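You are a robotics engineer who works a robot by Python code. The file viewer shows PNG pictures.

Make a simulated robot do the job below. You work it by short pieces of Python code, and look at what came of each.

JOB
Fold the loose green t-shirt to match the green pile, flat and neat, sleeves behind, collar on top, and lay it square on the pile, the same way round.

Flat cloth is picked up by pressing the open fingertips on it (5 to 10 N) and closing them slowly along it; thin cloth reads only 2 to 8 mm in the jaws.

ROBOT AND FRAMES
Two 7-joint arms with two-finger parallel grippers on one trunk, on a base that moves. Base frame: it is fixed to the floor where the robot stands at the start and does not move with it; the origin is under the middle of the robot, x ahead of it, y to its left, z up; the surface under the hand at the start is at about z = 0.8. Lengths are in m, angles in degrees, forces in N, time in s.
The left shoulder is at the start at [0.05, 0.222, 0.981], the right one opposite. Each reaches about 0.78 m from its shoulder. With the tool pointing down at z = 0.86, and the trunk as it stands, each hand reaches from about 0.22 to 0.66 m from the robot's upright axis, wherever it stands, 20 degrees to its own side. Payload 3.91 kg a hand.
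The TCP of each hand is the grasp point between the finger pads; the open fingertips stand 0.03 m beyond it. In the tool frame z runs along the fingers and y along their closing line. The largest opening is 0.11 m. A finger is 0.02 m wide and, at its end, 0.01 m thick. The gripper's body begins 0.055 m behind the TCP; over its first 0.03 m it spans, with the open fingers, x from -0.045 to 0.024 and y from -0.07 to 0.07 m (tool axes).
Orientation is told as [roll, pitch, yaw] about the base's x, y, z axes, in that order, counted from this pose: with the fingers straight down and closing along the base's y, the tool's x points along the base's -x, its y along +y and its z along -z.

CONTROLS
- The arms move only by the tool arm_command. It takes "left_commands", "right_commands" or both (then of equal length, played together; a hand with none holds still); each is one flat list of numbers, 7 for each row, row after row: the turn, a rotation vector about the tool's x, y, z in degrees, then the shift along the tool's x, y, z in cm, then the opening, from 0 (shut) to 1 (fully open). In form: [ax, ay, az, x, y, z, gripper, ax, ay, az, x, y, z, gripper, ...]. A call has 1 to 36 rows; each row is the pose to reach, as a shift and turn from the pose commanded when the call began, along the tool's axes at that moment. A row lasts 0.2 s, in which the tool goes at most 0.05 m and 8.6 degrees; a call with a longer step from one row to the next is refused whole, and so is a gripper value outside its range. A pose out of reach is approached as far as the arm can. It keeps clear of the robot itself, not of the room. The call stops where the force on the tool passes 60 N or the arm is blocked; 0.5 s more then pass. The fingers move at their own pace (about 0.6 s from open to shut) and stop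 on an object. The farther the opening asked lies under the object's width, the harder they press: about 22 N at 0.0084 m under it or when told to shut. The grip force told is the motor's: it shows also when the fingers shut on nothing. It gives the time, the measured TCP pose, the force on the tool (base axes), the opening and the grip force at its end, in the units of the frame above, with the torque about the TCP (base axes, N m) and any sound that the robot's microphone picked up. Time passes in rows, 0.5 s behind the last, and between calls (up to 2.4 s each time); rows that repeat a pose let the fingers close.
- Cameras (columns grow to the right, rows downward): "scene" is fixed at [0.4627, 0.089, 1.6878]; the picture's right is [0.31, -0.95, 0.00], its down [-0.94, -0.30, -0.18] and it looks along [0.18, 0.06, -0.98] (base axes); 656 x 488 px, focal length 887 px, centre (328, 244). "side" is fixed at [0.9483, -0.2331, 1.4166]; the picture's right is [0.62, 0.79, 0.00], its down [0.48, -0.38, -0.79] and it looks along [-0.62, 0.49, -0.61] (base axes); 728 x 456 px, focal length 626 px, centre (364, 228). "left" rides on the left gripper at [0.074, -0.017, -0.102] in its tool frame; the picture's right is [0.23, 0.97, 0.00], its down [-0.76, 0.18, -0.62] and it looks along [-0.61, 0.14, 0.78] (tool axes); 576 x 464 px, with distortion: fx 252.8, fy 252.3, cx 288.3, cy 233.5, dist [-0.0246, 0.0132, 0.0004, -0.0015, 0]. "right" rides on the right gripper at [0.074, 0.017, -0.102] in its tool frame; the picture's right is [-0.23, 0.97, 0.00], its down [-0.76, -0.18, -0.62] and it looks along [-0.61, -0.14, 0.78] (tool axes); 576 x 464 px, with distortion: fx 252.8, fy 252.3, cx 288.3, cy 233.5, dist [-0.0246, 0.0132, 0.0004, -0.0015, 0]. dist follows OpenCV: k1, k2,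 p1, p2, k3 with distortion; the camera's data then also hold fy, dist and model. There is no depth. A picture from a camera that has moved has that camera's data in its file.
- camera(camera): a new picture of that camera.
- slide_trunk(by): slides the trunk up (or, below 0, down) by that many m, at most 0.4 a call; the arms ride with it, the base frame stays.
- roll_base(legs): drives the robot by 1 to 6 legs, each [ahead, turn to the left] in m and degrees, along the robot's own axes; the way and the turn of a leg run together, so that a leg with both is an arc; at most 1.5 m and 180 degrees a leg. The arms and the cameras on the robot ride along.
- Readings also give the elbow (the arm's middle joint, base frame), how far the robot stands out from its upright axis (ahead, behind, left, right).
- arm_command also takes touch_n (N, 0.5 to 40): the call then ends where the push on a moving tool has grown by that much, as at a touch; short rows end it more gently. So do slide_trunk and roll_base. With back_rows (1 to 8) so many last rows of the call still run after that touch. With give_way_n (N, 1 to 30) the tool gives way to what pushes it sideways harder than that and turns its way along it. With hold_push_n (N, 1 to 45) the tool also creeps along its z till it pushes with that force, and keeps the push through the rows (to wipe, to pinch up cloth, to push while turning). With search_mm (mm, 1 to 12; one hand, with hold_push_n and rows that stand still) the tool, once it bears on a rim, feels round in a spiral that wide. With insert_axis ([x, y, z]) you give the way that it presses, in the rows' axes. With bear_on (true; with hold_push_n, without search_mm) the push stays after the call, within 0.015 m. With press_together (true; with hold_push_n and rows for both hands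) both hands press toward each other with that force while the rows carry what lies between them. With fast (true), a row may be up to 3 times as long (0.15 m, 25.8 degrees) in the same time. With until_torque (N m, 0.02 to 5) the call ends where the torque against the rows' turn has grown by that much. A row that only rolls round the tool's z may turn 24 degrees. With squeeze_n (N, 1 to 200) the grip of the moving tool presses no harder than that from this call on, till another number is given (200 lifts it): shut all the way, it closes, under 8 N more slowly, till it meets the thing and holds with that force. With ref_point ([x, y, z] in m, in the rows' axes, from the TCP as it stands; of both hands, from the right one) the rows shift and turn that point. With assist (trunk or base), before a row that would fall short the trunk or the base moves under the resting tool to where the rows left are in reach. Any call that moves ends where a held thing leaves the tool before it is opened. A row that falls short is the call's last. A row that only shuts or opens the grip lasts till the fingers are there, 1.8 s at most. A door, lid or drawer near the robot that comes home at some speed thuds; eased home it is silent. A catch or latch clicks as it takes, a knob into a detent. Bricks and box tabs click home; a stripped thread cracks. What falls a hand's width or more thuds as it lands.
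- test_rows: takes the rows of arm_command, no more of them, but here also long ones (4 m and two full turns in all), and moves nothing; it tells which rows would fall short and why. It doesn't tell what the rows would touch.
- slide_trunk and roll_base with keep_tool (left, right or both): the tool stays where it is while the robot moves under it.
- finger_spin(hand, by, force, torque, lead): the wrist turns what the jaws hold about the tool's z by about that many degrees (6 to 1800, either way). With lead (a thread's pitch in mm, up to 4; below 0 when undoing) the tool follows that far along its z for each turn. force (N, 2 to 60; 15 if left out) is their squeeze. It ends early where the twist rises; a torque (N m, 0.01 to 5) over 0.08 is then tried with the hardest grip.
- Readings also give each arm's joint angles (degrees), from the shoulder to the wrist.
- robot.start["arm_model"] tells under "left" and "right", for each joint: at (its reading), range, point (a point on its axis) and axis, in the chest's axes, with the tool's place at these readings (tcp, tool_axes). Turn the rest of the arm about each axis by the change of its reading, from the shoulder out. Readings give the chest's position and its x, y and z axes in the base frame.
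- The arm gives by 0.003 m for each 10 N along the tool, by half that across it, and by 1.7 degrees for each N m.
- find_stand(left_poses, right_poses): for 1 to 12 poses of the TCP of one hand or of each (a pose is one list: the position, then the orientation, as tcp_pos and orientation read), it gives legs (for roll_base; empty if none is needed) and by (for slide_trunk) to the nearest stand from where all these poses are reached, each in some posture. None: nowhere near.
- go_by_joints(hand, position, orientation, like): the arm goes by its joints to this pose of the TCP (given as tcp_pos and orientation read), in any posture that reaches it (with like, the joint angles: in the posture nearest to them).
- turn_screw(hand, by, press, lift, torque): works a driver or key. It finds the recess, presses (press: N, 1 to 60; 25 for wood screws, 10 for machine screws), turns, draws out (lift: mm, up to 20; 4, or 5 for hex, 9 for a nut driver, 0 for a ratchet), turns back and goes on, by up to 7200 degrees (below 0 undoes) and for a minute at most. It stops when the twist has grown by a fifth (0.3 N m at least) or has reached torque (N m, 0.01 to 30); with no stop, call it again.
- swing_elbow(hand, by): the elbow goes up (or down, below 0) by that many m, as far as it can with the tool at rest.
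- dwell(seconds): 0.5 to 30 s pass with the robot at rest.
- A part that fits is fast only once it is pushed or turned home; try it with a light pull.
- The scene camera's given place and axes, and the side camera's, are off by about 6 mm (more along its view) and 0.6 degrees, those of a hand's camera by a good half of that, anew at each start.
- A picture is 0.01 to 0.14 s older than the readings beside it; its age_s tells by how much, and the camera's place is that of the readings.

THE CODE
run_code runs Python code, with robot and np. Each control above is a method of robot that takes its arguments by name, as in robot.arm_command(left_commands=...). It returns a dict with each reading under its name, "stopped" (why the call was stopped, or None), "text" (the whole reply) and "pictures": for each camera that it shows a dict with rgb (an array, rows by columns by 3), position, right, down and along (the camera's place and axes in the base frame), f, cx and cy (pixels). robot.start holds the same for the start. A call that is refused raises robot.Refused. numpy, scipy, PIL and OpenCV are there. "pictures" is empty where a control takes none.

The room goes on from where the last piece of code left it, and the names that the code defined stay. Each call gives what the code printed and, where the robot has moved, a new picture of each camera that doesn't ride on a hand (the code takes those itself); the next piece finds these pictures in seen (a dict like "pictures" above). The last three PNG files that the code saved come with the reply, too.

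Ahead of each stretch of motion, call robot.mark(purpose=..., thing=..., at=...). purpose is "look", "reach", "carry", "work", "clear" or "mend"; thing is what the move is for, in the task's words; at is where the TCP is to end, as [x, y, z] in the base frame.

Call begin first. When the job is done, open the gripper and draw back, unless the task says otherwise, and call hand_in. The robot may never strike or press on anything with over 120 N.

Request:
begin()

```text
The code runs in /workdir/runs/start0.
time_s: 0.0
left_tcp_pos: [0.3147, 0.2536, 1.0997]
left_orientation: [0.2, -0.1, 0.0]
left_contact_force: [0.0, 0.0, 0.0]
left_wrist_torque: [0.0, 0.0, 0.0]
left_finger_gap: 0.1099
left_grasp_force: 0.1
left_joint angles: [-9.0, 135.4, 46.1, 99.8, -38.2, 105.5, -139.6]
left_elbow: [0.098, 0.421, 1.198]
right_tcp_pos: [0.4489, -0.0503, 1.0603]
right_orientation: [0.0, 0.0, 0.0]
right_contact_force: [0.0, 0.0, 0.0]
right_wrist_torque: [0.0, 0.0, 0.0]
right_finger_gap: 0.1099
right_grasp_force: 0.0
right_joint angles: [138.9, 9.6, -116.6, 66.6, -40.5, 97.4, -131.4]
right_elbow: [0.251, -0.254, 1.198]
trunk travel left (down, up): [-0.223, 0.26]
robot x, y, heading: [0.0016, -0.0018, 0.2]
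stands out: [0.5, 0.29, 0.5, 0.33]
chest position: [0.0, 0.0, 0.9806]
chest axes: [[1.0, 0.0, 0.0], [0.0, 1.0, 0.0], [0.0, 0.0, 1.0]]
at 0 s; pictures: scene, side
```

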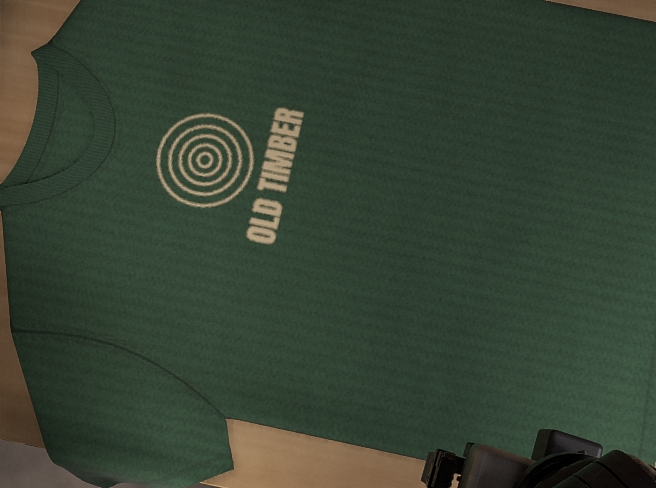

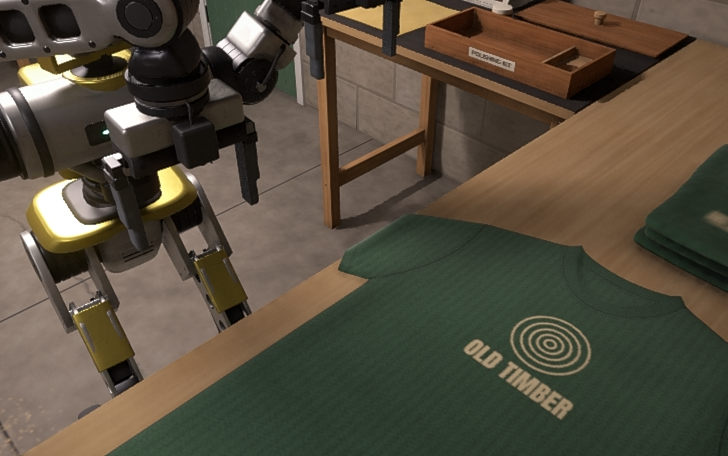

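```python
import numpy as np, cv2
from PIL import Image
print({k:(v if k not in('pictures','text') else None) for k,v in robot.start.items()})
P={}
for c in ['scene','side','left','right']:
    r=robot.camera(camera=c)
    p=r['pictures'][c]; P[c]=p
    print(c,{k:v for k,v in p.items() if k!='rgb'})
    Image.fromarray(p['rgb']).save(f'{c}0.png')
```

```text
{'stopped': None, 'text': None, 'time_s': 0.0, 'left_tcp_pos': [0.3147, 0.2536, 1.0997], 'left_orientation': [0.2, -0.1, 0.0], 'left_contact_force': [0.0, 0.0, 0.0], 'left_wrist_torque': [0.0, 0.0, 0.0], 'left_finger_gap': 0.1099, 'left_grasp_force': 0.1, 'left_joint angles': [-9.0, 135.4, 46.1, 99.8, -38.2, 105.5, -139.6], 'left_elbow': [0.098, 0.421, 1.198], 'right_tcp_pos': [0.4489, -0.0503, 1.0603], 'right_orientation': [0.0, 0.0, 0.0], 'right_contact_force': [0.0, 0.0, 0.0], 'right_wrist_torque': [0.0, 0.0, 0.0], 'right_finger_gap': 0.1099, 'right_grasp_force': 0.0, 'right_joint angles': [138.9, 9.6, -116.6, 66.6, -40.5, 97.4, -131.4], 'right_elbow': [0.251, -0.254, 1.198], 'trunk travel left (down, up)': [-0.223, 0.26], 'robot x, y, heading': [0.0016, -0.0018, 0.2], 'stands out': [0.5, 0.29, 0.5, 0.33], 'chest position': [0.0, 0.0, 0.9806], 'chest axes': [[1.0, 0.0, 0.0], [0.0, 1.0, 0.0], [0.0, 0.0, 1.0]], 'pictures': None, 'arm_model': {'left': {'at': [-8.98, 135.38, 46.14, 99.79, -38.22, 105.5, -139.58], 'range': [[-66.0, 170.0], [-23.0, 147.0], [-147.0, 147.0], [2.0, 144.0], [-164.0, 164.0], [-115.0, 115.0], [-172.0, 172.0]], 'point': [[0.05, 0.1578, 0.0], [0.05, 0.2222, 0.0], [0.0599, 0.2849, 0.0628], [0.0983, 0.421, 0.2171], [0.1707, 0.3755, 0.2569], [0.3143, 0.253, 0.3091], [0.3144, 0.2532, 0.2541]], 'axis': [[0.0, -1.0, 0.0], [0.9878, 0.0, -0.156], [-0.1111, -0.7023, -0.7031], [0.6363, 0.4932, -0.5932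], [-0.7334, 0.6253, -0.2668], [0.648, 0.7617, 0.0038], [-0.0021, -0.0032, 1.0]], 'slides': [False, False, False, False, False, False, False], 'tcp': [0.3147, 0.2536, 0.1191], 'tool_axes': [[-1.0, -0.0006, -0.0021], [-0.0006, 1.0, 0.0032], [0.0021, 0.0032, -1.0]]}, 'right': {'at': [138.94, 9.62, -116.56, 66.64, -40.48, 97.39, -131.44], 'range': [[-66.0, 170.0], [-23.0, 147.0], [-147.0, 147.0], [2.0, 144.0], [-164.0, 164.0], [-115.0, 115.0], [-172.0, 172.0]], 'point': [[0.05, -0.1578, 0.0], [0.05, -0.2222, 0.0], [0.1078, -0.2372, 0.0664], [0.2514, -0.2543, 0.2176], [0.3204, -0.1959, 0.2445], [0.4489, -0.0503, 0.2697], [0.4489, -0.0503, 0.2147]], 'axis': [[0.0, -1.0, 0.0], [0.754, 0.0, -0.6569], [0.6477, -0.1671, 0.7434], [-0.6254, 0.4408, 0.6439], [0.6564, 0.7434, 0.1286], [-0.7496, 0.6619, 0.0002], [-0.0001, 0.0001, -1.0]], 'slides': [False, False, False, False, False, False, False], 'tcp': [0.4489, -0.0503, 0.0797], 'tool_axes': [[-1.0, 0.0, 0.0001], [0.0, 1.0, 0.0001], [-0.0001, 0.0001, -1.0]]}}}
scene {'position': array([0.4627, 0.089 , 1.6878]), 'right': array([ 0.3062, -0.952 ,  0.    ]), 'down': array([-0.9356, -0.3009, -0.1845]), 'along': array([ 0.1756,  0.0565, -0.9828]), 'f': 887.0, 'cx': 328.0, 'cy': 244.0, 'age_s': 0.13}
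side {'position': array([ 0.9483, -0.2331,  1.4166]), 'right': array([0.6178, 0.7864, 0.    ]), 'down': array([ 0.4833, -0.3797, -0.7889]), 'along': array([-0.6203,  0.4873, -0.6146]), 'f': 626.4, 'cx': 364.0, 'cy': 228.0, 'age_s': 0.109}
left {'position': array([0.2409, 0.2348, 1.1998]), 'right': array([-0.2291,  0.9734,  0.0033]), 'down': array([0.7602, 0.1767, 0.6252]), 'along': array([ 0.608 ,  0.1457, -0.7805]), 'f': 252.8, 'cx': 288.3, 'cy': 233.5, 'fy': 252.3, 'dist': array([-0.0246,  0.0132,  0.0004, -0.0015,  0.    ]), 'model': 'radial', 'age_s': 0.117}
right {'position': array([ 0.3741, -0.0334,  1.1633]), 'right': array([2.260e-01, 9.741e-01, 5.000e-04]), 'down': array([ 0.7623, -0.1771,  0.6226]), 'along': array([ 0.6066, -0.1403, -0.7825]), 'f': 252.8, 'cx': 288.3, 'cy': 233.5, 'fy': 252.3, 'dist': array([-0.0246,  0.0132,  0.0004, -0.0015,  0.    ]), 'model': 'radial', 'age_s': 0.126}
at 0 s; pictures: side0.png, left0.png, right0.png
```

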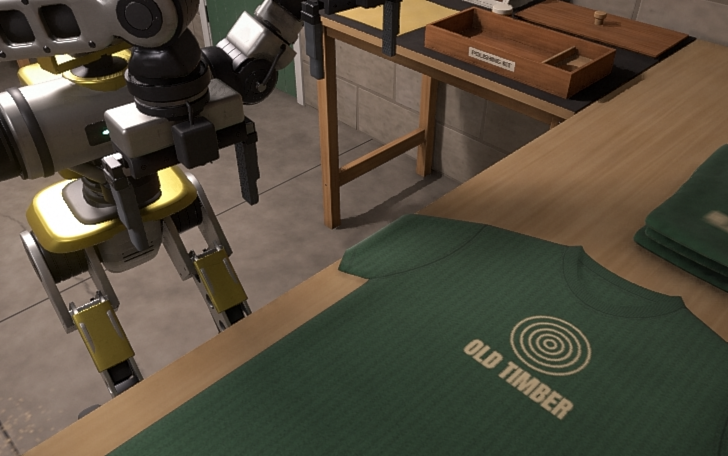

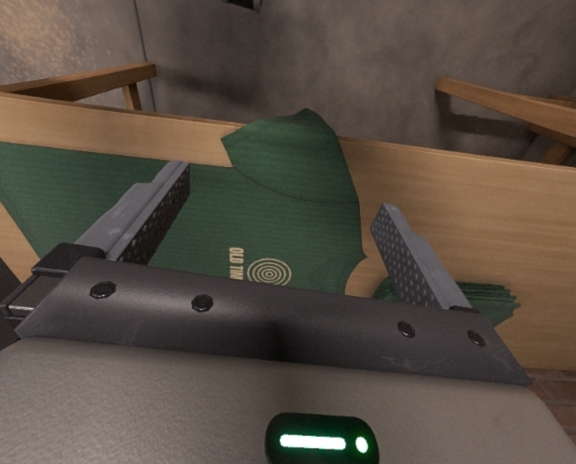

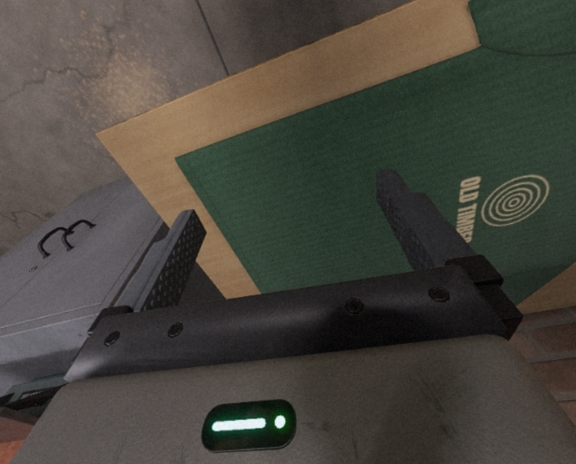

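```python
def proj(p,X):
    X=np.asarray(X,float); d=X-p['position']
    x=d@p['right']; y=d@p['down']; z=d@p['along']
    z=np.where(z>1e-3,z,np.nan)
    a=x/z;b=y/z
    if 'dist' in p:
        k1,k2,p1,p2,k3=p['dist']; r2=a*a+b*b
        s=1+k1*r2+k2*r2**2+k3*r2**3
        a,b=a*s+2*p1*a*b+p2*(r2+2*a*a), b*s+p1*(r2+2*b*b)+2*p2*a*b
    return np.stack([p['f']*a+p['cx'],p.get('fy',p['f'])*b+p['cy']],-1)
def ray(p,u,v):
    if 'dist' in p:
        K=np.array([[p['f'],0,p['cx']],[0,p['fy'],p['cy']],[0,0,1]])
        a,b=cv2.undistortPoints(np.array([[[u,v]]],float),K,np.array(p['dist']))[0,0]
    else: a=(u-p['cx'])/p['f']; b=(v-p['cy'])/p['f']
    d=a*p['right']+b*p['down']+p['along']
    return d/np.linalg.norm(d)
def hit(p,u,v,z=0.8):
    d=ray(p,u,v); return p['position']+d*(z-p['position'][2])/d[2]
def tri(obs):
    A=np.zeros((3,3));b=np.zeros(3)
    for p,u,v in obs:
        d=ray(p,u,v);M=np.eye(3)-np.outer(d,d);A+=M;b+=M@p['position']
    X=np.linalg.solve(A,b)
    return X,[np.round(proj(p,X)-[u,v],1) for p,u,v in obs]
def ortho(p,z=0.8,xr=(0.1,1.2),yr=(-0.6,1.0),s=700,grid=True,gain=1.0,step=0.1):
    W=int((yr[1]-yr[0])*s);H=int((xr[1]-xr[0])*s)
    uu,vv=np.meshgrid(np.arange(W),np.arange(H))
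    X=np.stack([xr[1]-vv/s,yr[1]-uu/s,np.full(uu.shape,z)],-1)
    m=np.nan_to_num(proj(p,X),nan=-10).astype(np.float32)
    im=cv2.remap(p['rgb'],m[...,0],m[...,1],cv2.INTER_CUBIC)
    im=np.clip(im*gain,0,255).astype(np.uint8).copy()
    if grid:
        ov=im.copy()
        for x in np.arange(np.ceil(xr[0]/step)*step,xr[1],step):
            v=int(round((xr[1]-x)*s));cv2.line(ov,(0,v),(W,v),(255,255,255),1);cv2.putText(im,f'{x:.2f}',(2,v-2),0,0.4,(255,255,0),1);cv2.putText(ov,f'{x:.2f}',(2,v-2),0,0.4,(255,255,0),1)
        for y in np.arange(np.ceil(yr[0]/step)*step,yr[1],step):
            u=int(round((yr[1]-y)*s));cv2.line(ov,(u,0),(u,H),(255,255,255),1);cv2.putText(im,f'{y:.2f}',(u+2,12),0,0.4,(255,255,0),1);cv2.putText(ov,f'{y:.2f}',(u+2,12),0,0.4,(255,255,0),1)
        im=cv2.addWeighted(im,0.75,ov,0.25,0)
    return im
def save(n,im): Image.fromarray(im).save(n)
print(tri([(P['scene'],205,160),(P['side'],550,344),(P['left'],269,273),(P['right'],516,201)]))
print(tri([(P['scene'],227,418),(P['side'],367,279),(P['left'],233,167),(P['right'],481,45)]))
print(tri([(P['scene'],205,160),(P['side'],550,344)]))
print(tri([(P['left'],269,273),(P['right'],516,201)]))
save('a.png',np.vstack([ortho(P['scene'],gain=1.5,s=600),ortho(P['side'],gain=1.5,s=600)]))
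save('b.png',np.vstack([ortho(P['left'],gain=1.5,s=600),ortho(P['right'],gain=1.5,s=600)]))
```

```text
(array([0.66852616, 0.28909789, 0.80554333]), [array([-0.6, -3.3]), array([-0.6, -0.2]), array([-1.1, -0.9]), array([ 1.4, -0.8])])
(array([0.42934983, 0.18240359, 0.80533797]), [array([-0.5, -4.2]), array([1.3, 0.3]), array([-2.8, -1.8]), array([ 2.7, -3.7])])
(array([0.66728191, 0.28935722, 0.80338687]), [array([-1. , -1.7]), array([-1.6,  0.3])])
(array([0.6747439 , 0.29240701, 0.80074218]), [array([-0. , -0.4]), array([0.3, 0.5])])
at 0 s; pictures: a.png, b.png
```

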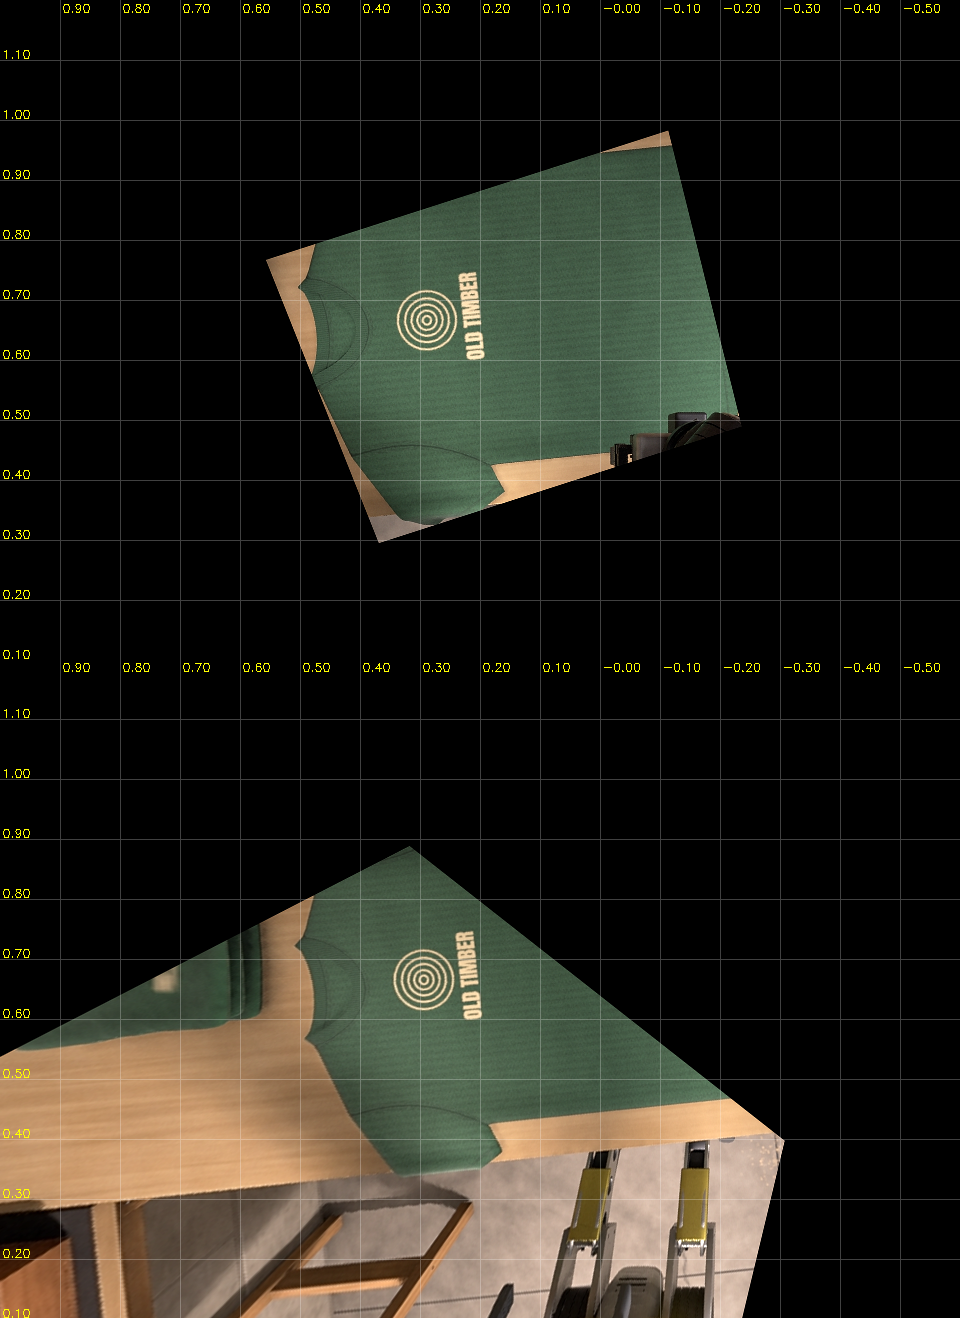

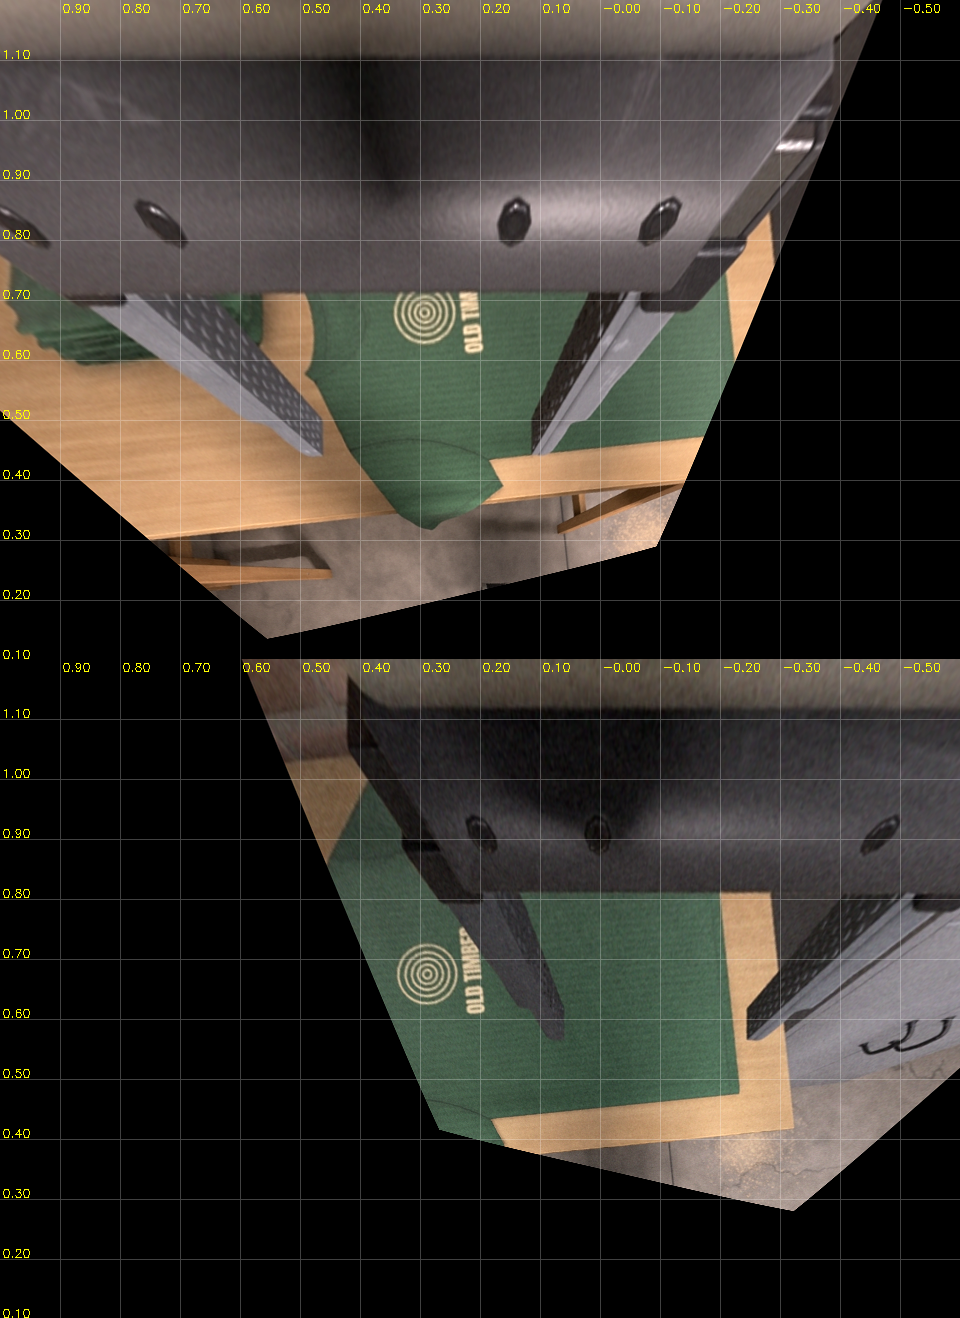

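```python
def crop(p,x0,y0,x1,y1,k=4,g=1.5):
    im=p['rgb'][y0:y1,x0:x1]
    im=cv2.resize(im,None,fx=k,fy=k,interpolation=cv2.INTER_CUBIC)
    return np.clip(255*(im/255.)**(1/g),0,255).astype(np.uint8)
save('a.png',crop(P['side'],480,100,728,360,4))
save('b.png',crop(P['side'],0,0,480,456,2))
save('c.png',crop(P['left'],200,40,576,360,3))
for n,(u,v,z) in dict(leg1=(332,226,0),leg2=(425,175,0),stc=(325,20,0.8),st2=(575,112,0.8),foot=(88,412,0.0)).items():
    print(n,hit(P['side'],u,v,z))
print(hit(P['right'],97,133),hit(P['right'],175,158))
```

```text
leg1 [-0.56393699  0.80453446  0.        ]
leg2 [-0.60580691  1.30802124  0.        ]
stc [-0.48417122  0.75380037  0.8       ]
st2 [0.28801953 0.84940097 0.8       ]
foot [-0.3079694  -0.18411084  0.        ]
[ 0.41897282 -0.31881494  0.8       ] [ 0.4773036 -0.2301504  0.8      ]
at 0 s; pictures: a.png, b.png, c.png
```

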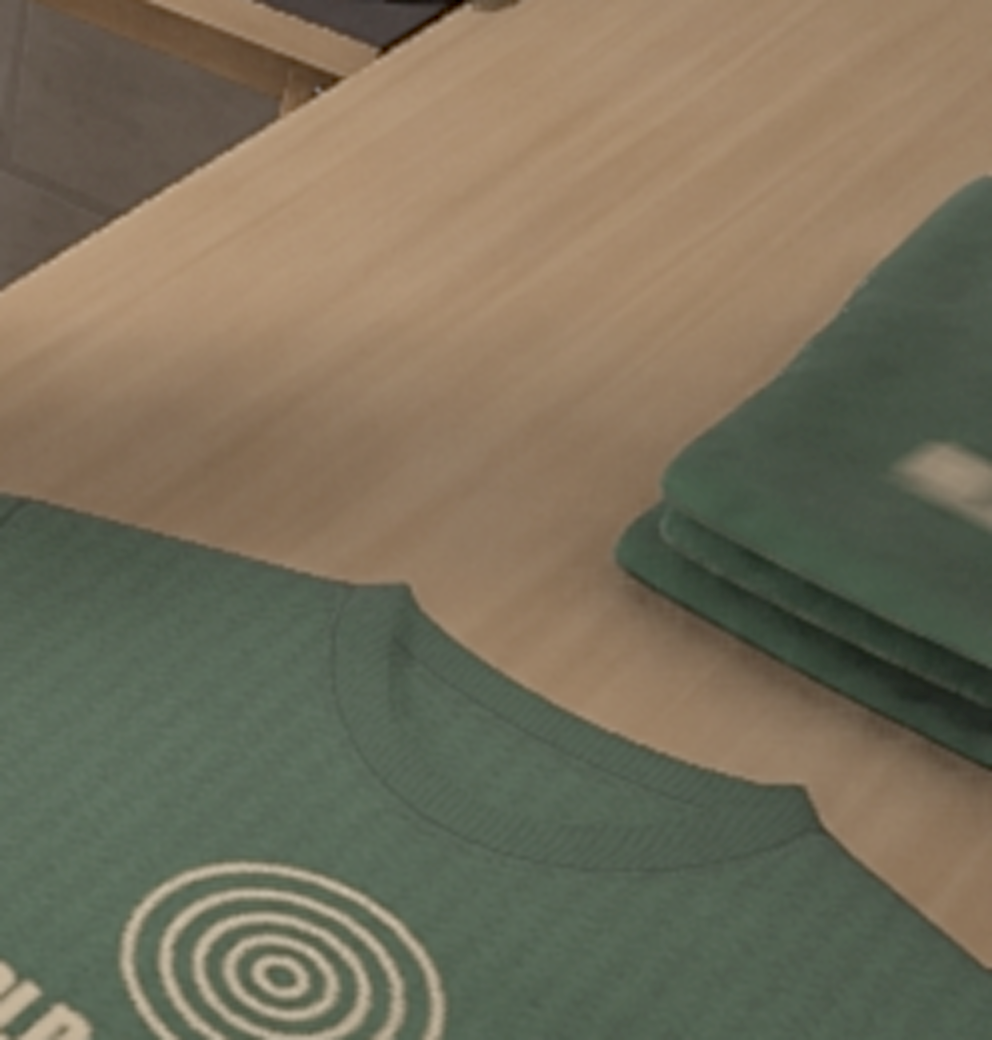

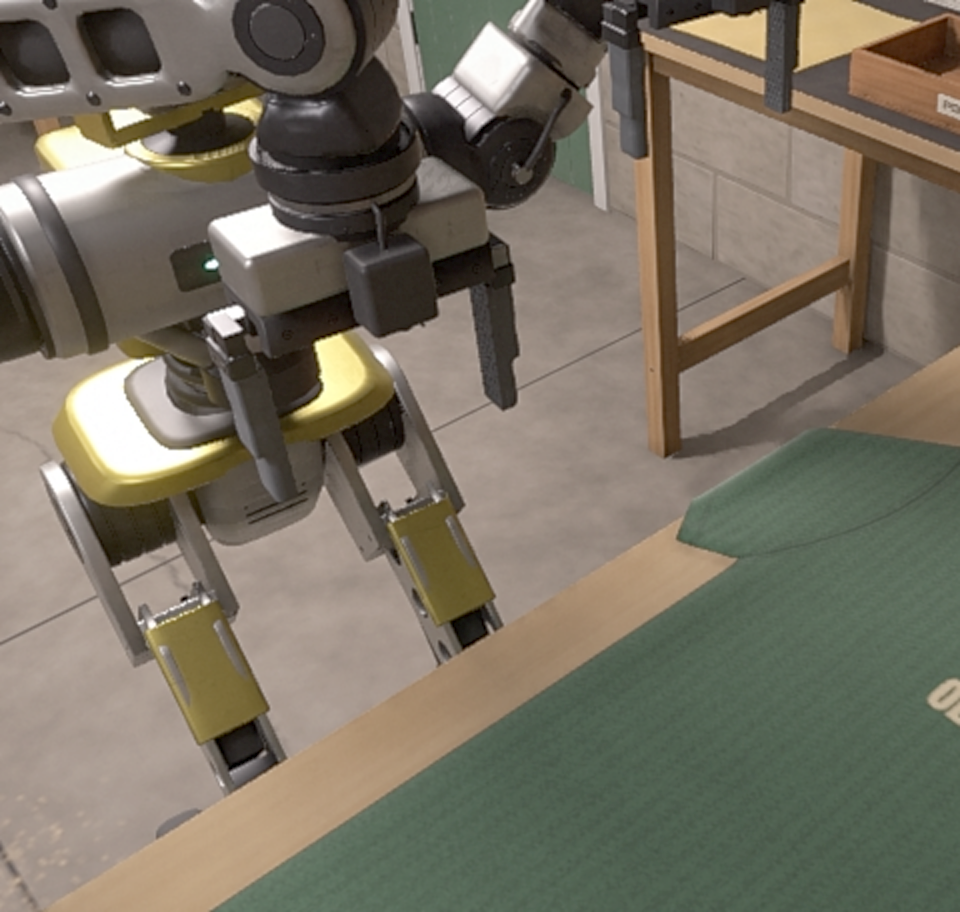

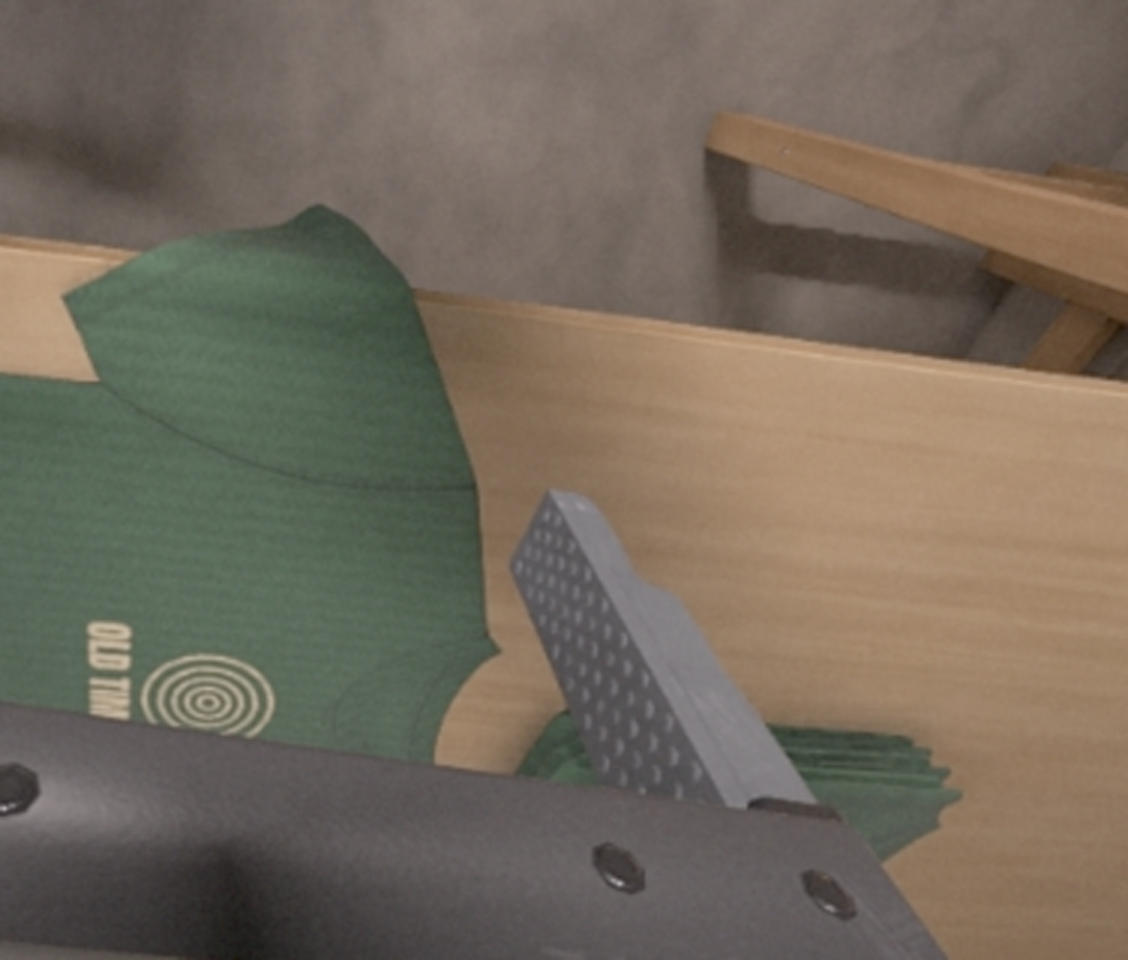

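```python
from scipy.spatial.transform import Rotation as Rot
for z in [0.55,0.6,0.65,0.7,0.75,0.8]:
    print(z,[np.round(hit(P['side'],u,v,z)[:2],3) for u,v in [(55,250),(196,192),(27,210),(135,272)]])
for z in [0.2,0.3,0.4,0.5]:
    print('knee',z,[np.round(hit(P['side'],u,v,z)[:2],3) for u,v in [(88,308),(208,255),(115,365),(232,308)]])
print('legs',hit(P['left'],437,79,0),hit(P['left'],155,66,0))
for pos in [[0.8,0.0,0.83],[0.85,0.3,0.83],[0.9,0.3,0.83],[0.95,0.3,0.83],[0.85,0.75,0.9],[0.85,0.9,0.9]]:
    try:
        r=robot.find_stand(left_poses=[pos+[0,0,6]])
        print(pos,r['text'])
    except Exception as e: print(pos,e)
```

```text
0.55 [array([-0.277, -0.117]), array([-0.291,  0.221]), array([-0.467, -0.123]), array([-0.102, -0.009])]
0.6 [array([-0.206, -0.124]), array([-0.219,  0.195]), array([-0.385, -0.129]), array([-0.042, -0.022])]
0.65 [array([-0.136, -0.13 ]), array([-0.148,  0.168]), array([-0.303, -0.136]), array([ 0.019, -0.035])]
0.7 [array([-0.065, -0.137]), array([-0.076,  0.142]), array([-0.222, -0.142]), array([ 0.08 , -0.048])]
0.75 [array([ 0.006, -0.144]), array([-0.005,  0.116]), array([-0.14 , -0.148]), array([ 0.14 , -0.061])]
0.8 [array([ 0.077, -0.151]), array([0.067, 0.09 ]), array([-0.059, -0.155]), array([ 0.201, -0.074])]
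knee 0.2 [array([-0.465, -0.076]), array([-0.465,  0.283]), array([-0.227, -0.091]), array([-0.223,  0.231])]
knee 0.3 [array([-0.348, -0.089]), array([-0.349,  0.24 ]), array([-0.13 , -0.103]), array([-0.127,  0.193])]
knee 0.4 [array([-0.232, -0.102]), array([-0.232,  0.198]), array([-0.033, -0.115]), array([-0.031,  0.155])]
knee 0.5 [array([-0.116, -0.115]), array([-0.116,  0.156]), array([ 0.063, -0.126]), array([0.066, 0.117])]
legs [0.24003247 0.86965726 0.        ] [ 0.46036535 -0.25458903  0.        ]
[0.8, 0.0, 0.83] legs: [[0.225, 0.0], [0.0, -30.0]]
by: -0.1
[0.85, 0.3, 0.83] legs: [[0.0, 18.4], [0.2372, 0.0], [0.0, -78.4]]
by: -0.1
[0.9, 0.3, 0.83] legs: [[0.0, 45.0], [0.3182, 0.0], [0.0, -105.0]]
by: -0.1
[0.95, 0.3, 0.83] legs: [[0.0, 45.0], [0.3182, 0.0], [0.0, -105.0]]
by: -0.1
[0.85, 0.75, 0.9] legs: [[0.0, 63.4], [0.5031, 0.0], [0.0, -93.4]]
by: -0.1
[0.85, 0.9, 0.9] legs: None
by: None
at 0 s; pictures: scene, side
```

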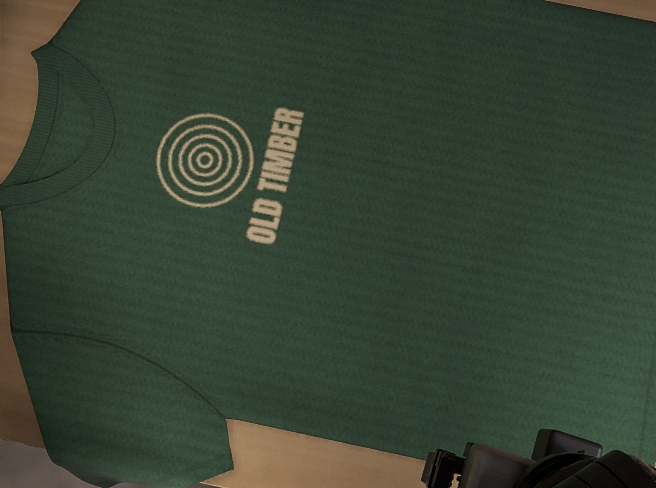

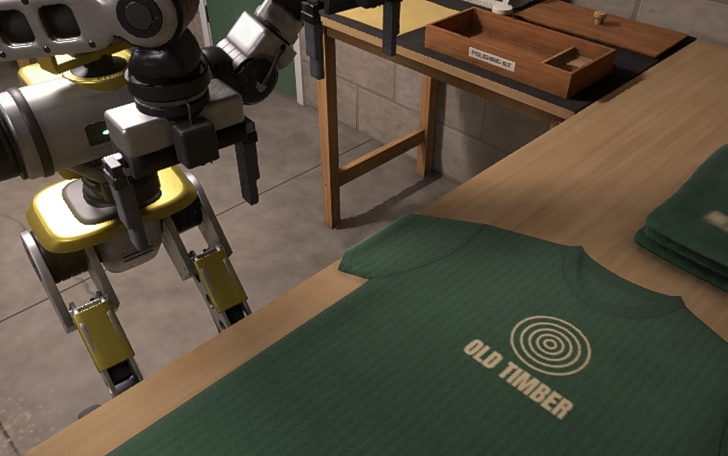

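```python
from scipy.optimize import least_squares
TH=np.radians(6.2)
RT=Rot.from_euler('z',TH).as_matrix()
def W(S,T,z): return RT@np.array([S,T,z])
def ST(p): return RT.T@np.asarray(p,float)
def simlegs(st,legs,n=1):
    x,y,h=st; h=np.radians(h); out=[]
    for l,a in legs:
        for i in range(n):
            da=np.radians(a)/n; dl=l/n
            c=dl if abs(da)<1e-9 else 2*dl/da*np.sin(da/2)
            x+=c*np.cos(h+da/2); y+=c*np.sin(h+da/2); h+=da
            out.append([x,y,np.degrees(h)])
    return np.array(out)
st=robot.start['robot x, y, heading']
goal=np.r_[W(0.22,0.06,0)[:2],6.2]
f=lambda v: (simlegs(st,[[v[0],v[1]],[v[0],v[2]]])[-1]-goal)*[1,1,0.01]
v=least_squares(f,[0.1,30,-24]).x
print(v,goal)
robot.mark(purpose='reach',thing='loose green t-shirt',at=list(W(0.56,-0.26,1.06)))
r=robot.roll_base(legs=[[float(v[0]),float(v[1])],[float(v[0]),float(v[2])]])
print(r['text'])
for c in ['left','right']:
    P[c+'1']=robot.camera(camera=c)['pictures'][c]
save('a.png',np.hstack([P['left1']['rgb'],P['right1']['rgb']]))
```

```text
[  0.11572959  40.64163185 -34.64163185] [0.21223325 0.08340892 6.2       ]
time_s: 4.1
left_tcp_pos: [0.5009, 0.364, 1.0994]
left_orientation: [0.2, -0.1, 5.3]
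left_contact_force: [-1.5, 1.7, 2.9]
left_wrist_torque: [-0.31, -0.28, 0.0]
left_finger_gap: 0.1099
left_grasp_force: 0.2
left_joint angles: [-9.0, 135.4, 46.1, 99.8, -38.2, 105.5, -139.6]
left_elbow: [0.27, 0.511, 1.198]
right_tcp_pos: [0.6624, 0.0743, 1.0601]
right_orientation: [0.0, 0.0, 5.3]
right_contact_force: [-1.0, 0.4, -1.2]
right_wrist_torque: [-0.34, -0.06, -0.04]
right_finger_gap: 0.1099
right_grasp_force: 0.1
right_joint angles: [138.8, 9.6, -116.4, 66.6, -40.6, 97.5, -131.4]
right_elbow: [0.485, -0.147, 1.198]
trunk travel left (down, up): [-0.223, 0.26]
robot x, y, heading: [0.2135, 0.0814, 5.2]
stands out: [0.5, 0.29, 0.5, 0.33]
chest position: [0.2107, 0.0827, 0.9806]
chest axes: [[0.9958, 0.092, -0.0001], [-0.092, 0.9958, 0.0001], [0.0001, -0.0001, 1.0]]
at 4 s; pictures: scene, side, a.png
```

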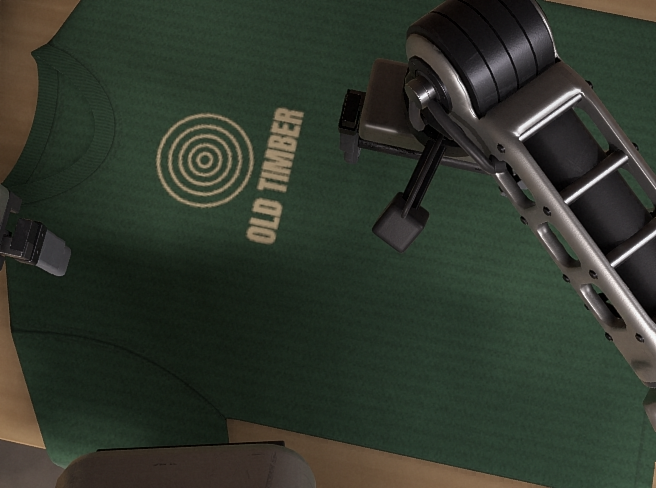

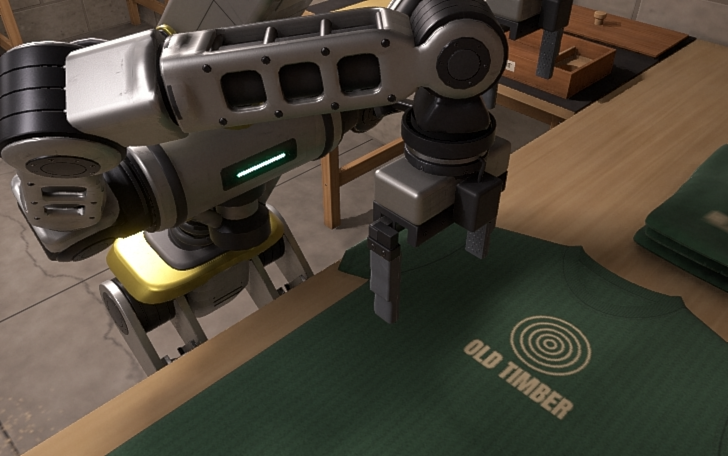

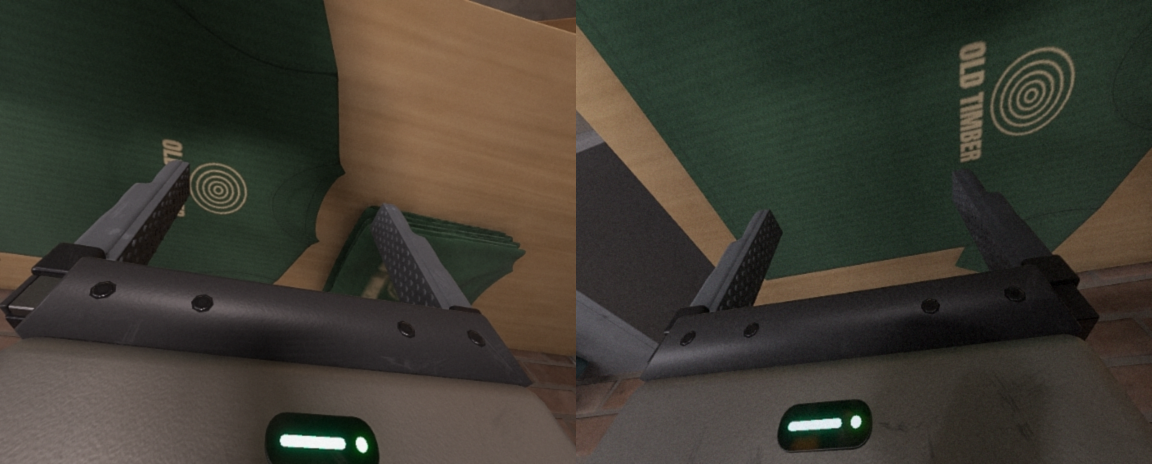

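```python
from scipy.spatial.transform import Slerp
R0=np.diag([-1.,1,-1])
def Rof(o): return Rot.from_euler('xyz',o,degrees=True).as_matrix()@R0
def Oof(R): return Rot.from_matrix(R@R0.T).as_euler('xyz',degrees=True)
def RST(yaw,fwd=0,left=0):
    # yaw in the table frame; fingers lean toward +S by fwd and toward +T by left
    return RT@Rot.from_euler('x',left,degrees=True).as_matrix()@Rot.from_euler('y',-fwd,degrees=True).as_matrix()@Rot.from_euler('z',yaw,degrees=True).as_matrix()@R0
last=r
cmd={h:[np.array(r[h+'_tcp_pos']),Rof(r[h+'_orientation']),1.0] for h in('left','right')}
def sync(r,hands=('left','right')):
    for h in hands:
        cmd[h][0]=np.array(r[h+'_tcp_pos']); cmd[h][1]=Rof(r[h+'_orientation'])
def rows(h,path):
    p0,Rr,_=cmd[h]; out=[]
    for p,R,g in path:
        out+=list(Rot.from_matrix(Rr.T@R).as_rotvec(degrees=True))+list(100*Rr.T@(np.asarray(p)-p0))+[float(np.clip(g,0,1))]
    return [float(x) for x in out]
def ease(u): return 0.5*u+0.5*(3*u*u-2*u**3)
def seg(a,b,n,e=ease,via=None):
    sl=Slerp([0,1],Rot.from_matrix([a[1],b[1]])); out=[]
    for i in range(1,n+1):
        u=min(1,e(i/n))
        p=(1-u)*np.asarray(a[0])+u*np.asarray(b[0]) if via is None else (1-u)**2*np.asarray(a[0])+2*u*(1-u)*np.asarray(via)+u*u*np.asarray(b[0])
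        out.append([p,sl(u).as_matrix(),(1-u)*a[2]+u*b[2]])
    return out
def brief(r):
    print('t',r['time_s'],'stopped',r['stopped'])
    for h in('left','right'):
        print(' ',h,'ST',np.round(ST(r[h+'_tcp_pos']),4),'o',r[h+'_orientation'],'F',np.round(ST(r[h+'_contact_force']),1),'gap',r[h+'_finger_gap'],'gf',r[h+'_grasp_force'],'q',r[h+'_joint angles'],'elb',np.round(ST(r[h+'_elbow']),3))
    print('  chest',np.round(ST(r['chest position']),3),r['robot x, y, heading'])
    extra=[l for l in r['text'].split('\n') if not l.split(':')[0] in r]
    if extra: print('  ',extra)
def go(L=None,R=None,test=False,**kw):
    global last
    a={}
    if L is not None: a['left_commands']=rows('left',L)
    if R is not None: a['right_commands']=rows('right',R)
    if test:
        print(robot.test_rows(**a)['text']); return
    r=robot.arm_command(**a,**kw); last=r
    if L is not None: cmd['left']=[np.array(L[-1][0]),L[-1][1],L[-1][2]]
    if R is not None: cmd['right']=[np.array(R[-1][0]),R[-1][1],R[-1][2]]
    brief(r); return r
def camat(h,p,R):
    sg=-1 if h=='left' else 1
    c=dict(P[h]); c['position']=p+R@np.array([0.074,0.017*sg,-0.102])
    Rs=Rof(robot.start[h+'_orientation'])
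    for k in('right','down','along'): c[k]=R@Rs.T@P[h][k]
    return c
def snap(tag,cams=('left','right')):
    for c in cams: P[c+tag]=robot.camera(camera=c)['pictures'][c]
ims=[]
pile=[W(0.66,0.5,0.86),W(0.95,0.5,0.86),W(0.95,0.86,0.86),W(0.66,0.86,0.86)]
for p,R in [(W(0.76,0.50,1.12),RST(90,0,22)),(W(0.70,0.52,1.15),RST(80,8,18)),(W(0.62,0.55,1.12),RST(45,15,15)),(W(0.66,0.48,1.16),RST(65,12,22))]:
    c=camat('left',p,R); im=P['left1']['rgb'].copy()
    cv2.polylines(im,[proj(c,np.array(pile)).astype(np.int32)],True,(255,0,0),2); ims.append(im)
    go(L=seg(cmd['left'],[p,R,1],14),test=True)
save('a.png',np.vstack([np.hstack(ims[:2]),np.hstack(ims[2:])]))
save('b.png',np.vstack([ortho(P['left1'],gain=1.6,s=600,xr=(0.3,1.2)),ortho(P['right1'],gain=1.6,s=600,xr=(0.3,1.2))]))
```

```text
left hand would fall short: row 12, 13, 14 (row 12: joint 2, 6 at its end (1 is at the shoulder); short by 0.018 m and 5.0 degrees; the last pose is in reach with the trunk moved by 0.15 m; with assist the robot looks for a place from which the rows are in reach)
every row is in reach
every row is in reach
every row is in reach
at 4 s; pictures: scene, side, a.png, b.png
```

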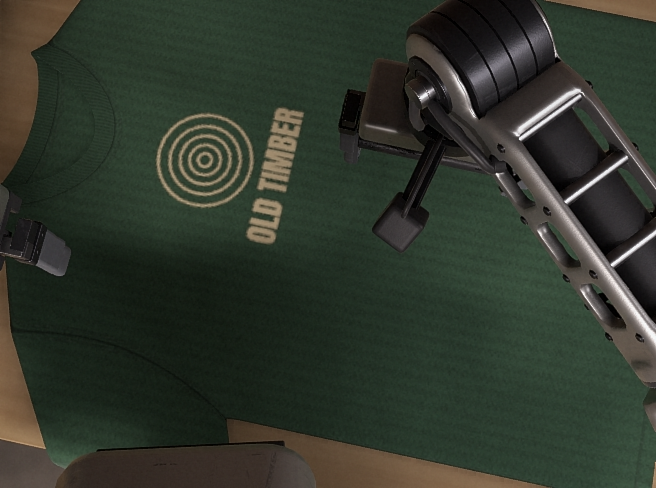

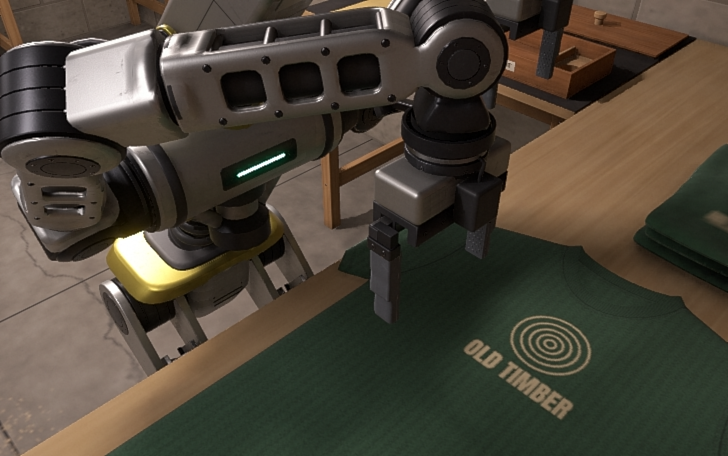

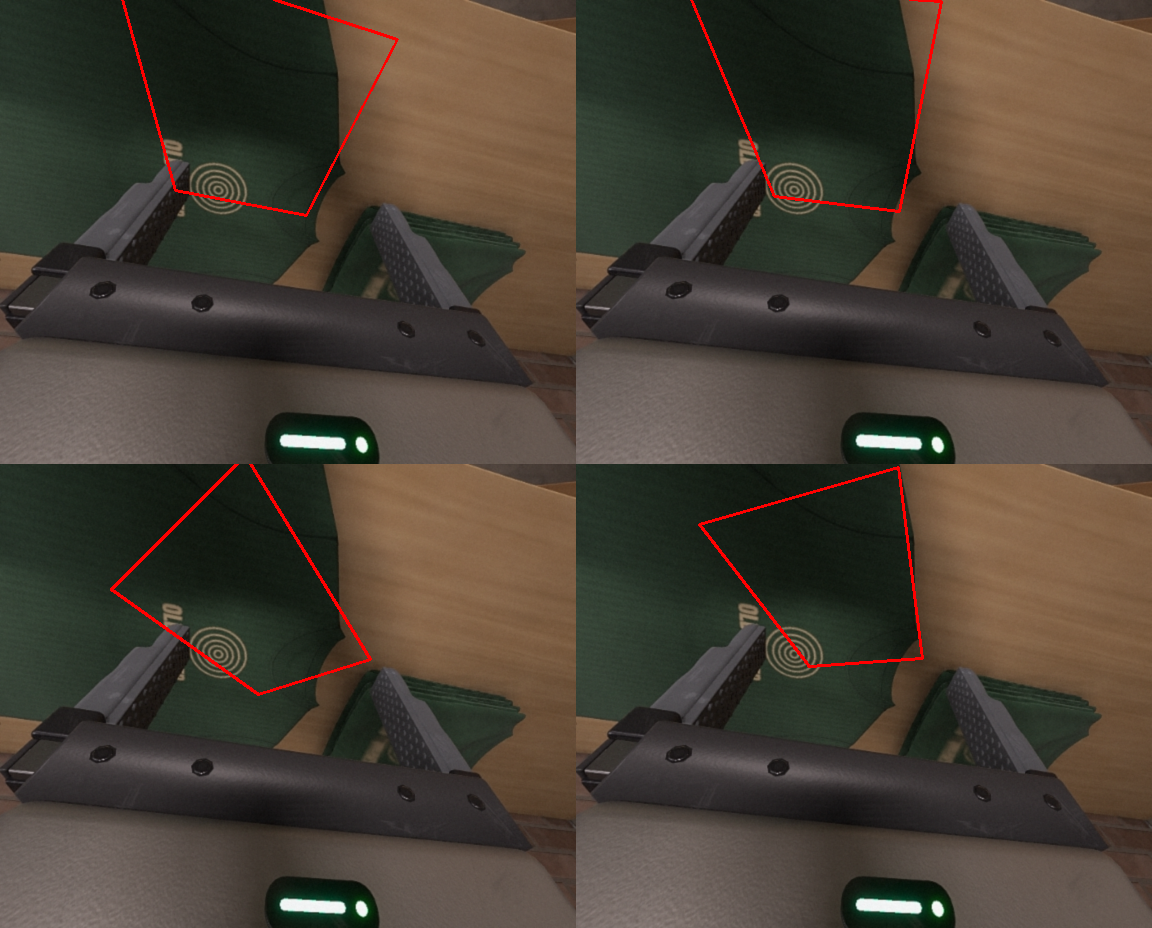

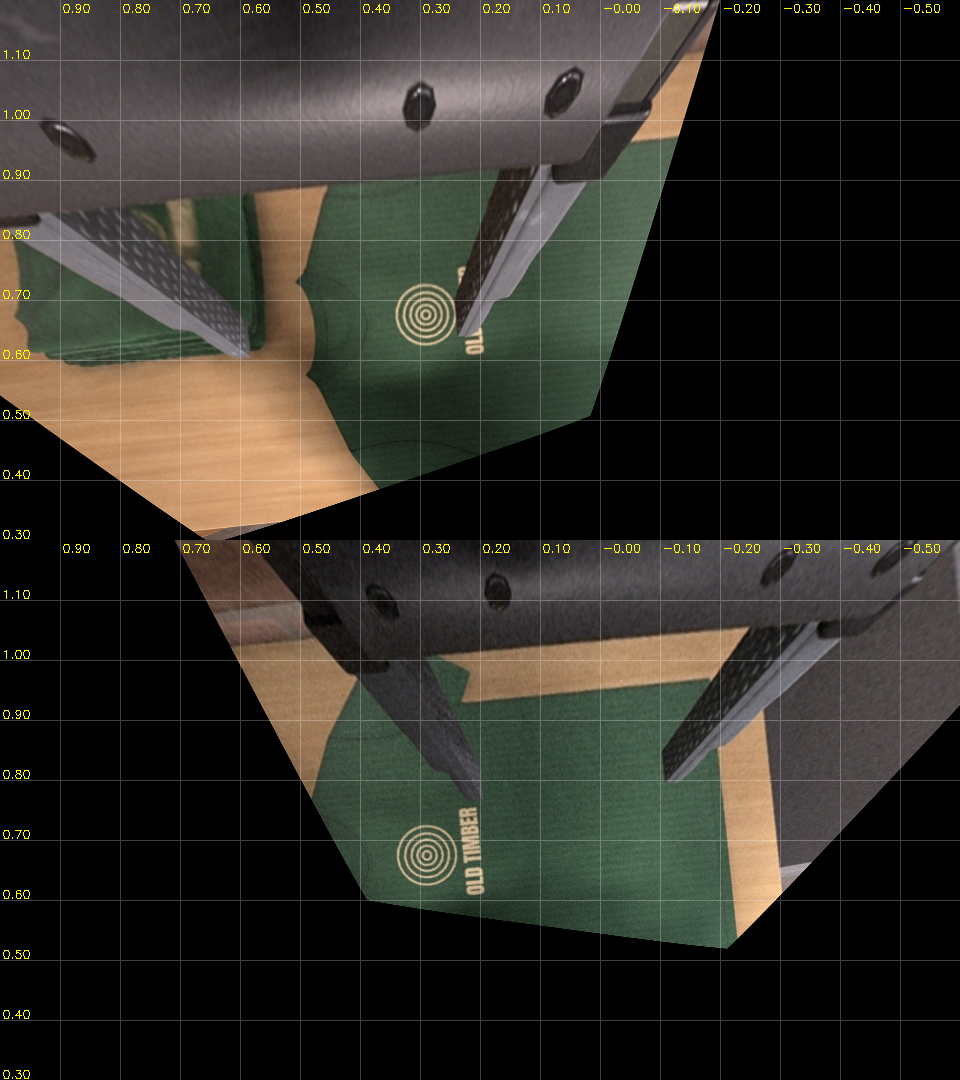

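```python
pl=[W(0.68,0.49,1.15),RST(72,6,15),1]
print(proj(camat('left',pl[0],pl[1]),np.array(pile)))
pr=[W(0.57,-0.25,1.0),RST(-90),0.5]
L=seg(cmd['left'],pl,14);Rr=seg(cmd['right'],pr,14)
go(L,Rr,test=True)
robot.mark(purpose='look',thing='green pile',at=list(pl[0]))
r=go(L,Rr)
snap('2')
save('a.png',crop(P['left2'],0,0,576,330,2))
save('b.png',crop(P['right2'],0,0,576,330,2))
```

```text
[[323.91244339  41.75835015]
 [108.60311895  63.19211584]
 [205.71790631 225.57094095]
 [323.31797167 225.08458845]]
every row is in reach
t 7.5 stopped None
  left ST [0.6805 0.4897 1.1499] o [-1.1, -16.2, 77.5] F [0.2 0.4 0.6] gap 0.1099 gf 0.0 q [-26.4, 146.7, 34.2, 50.0, -61.9, 107.6, -113.2] elb [0.403 0.433 1.201]
  right ST [ 0.5696 -0.2495  0.9997] o [-0.1, 0.2, -83.8] F [-0.7 -0.  -0.6] gap 0.0539 gf 0.1 q [151.4, 61.0, -124.0, 107.1, -57.9, 103.0, -49.6] elb [ 0.347 -0.417  1.114]
  chest [0.219 0.06  0.98 ] [0.2137, 0.0814, 5.2]
at 8 s; pictures: scene, side, a.png, b.png
```

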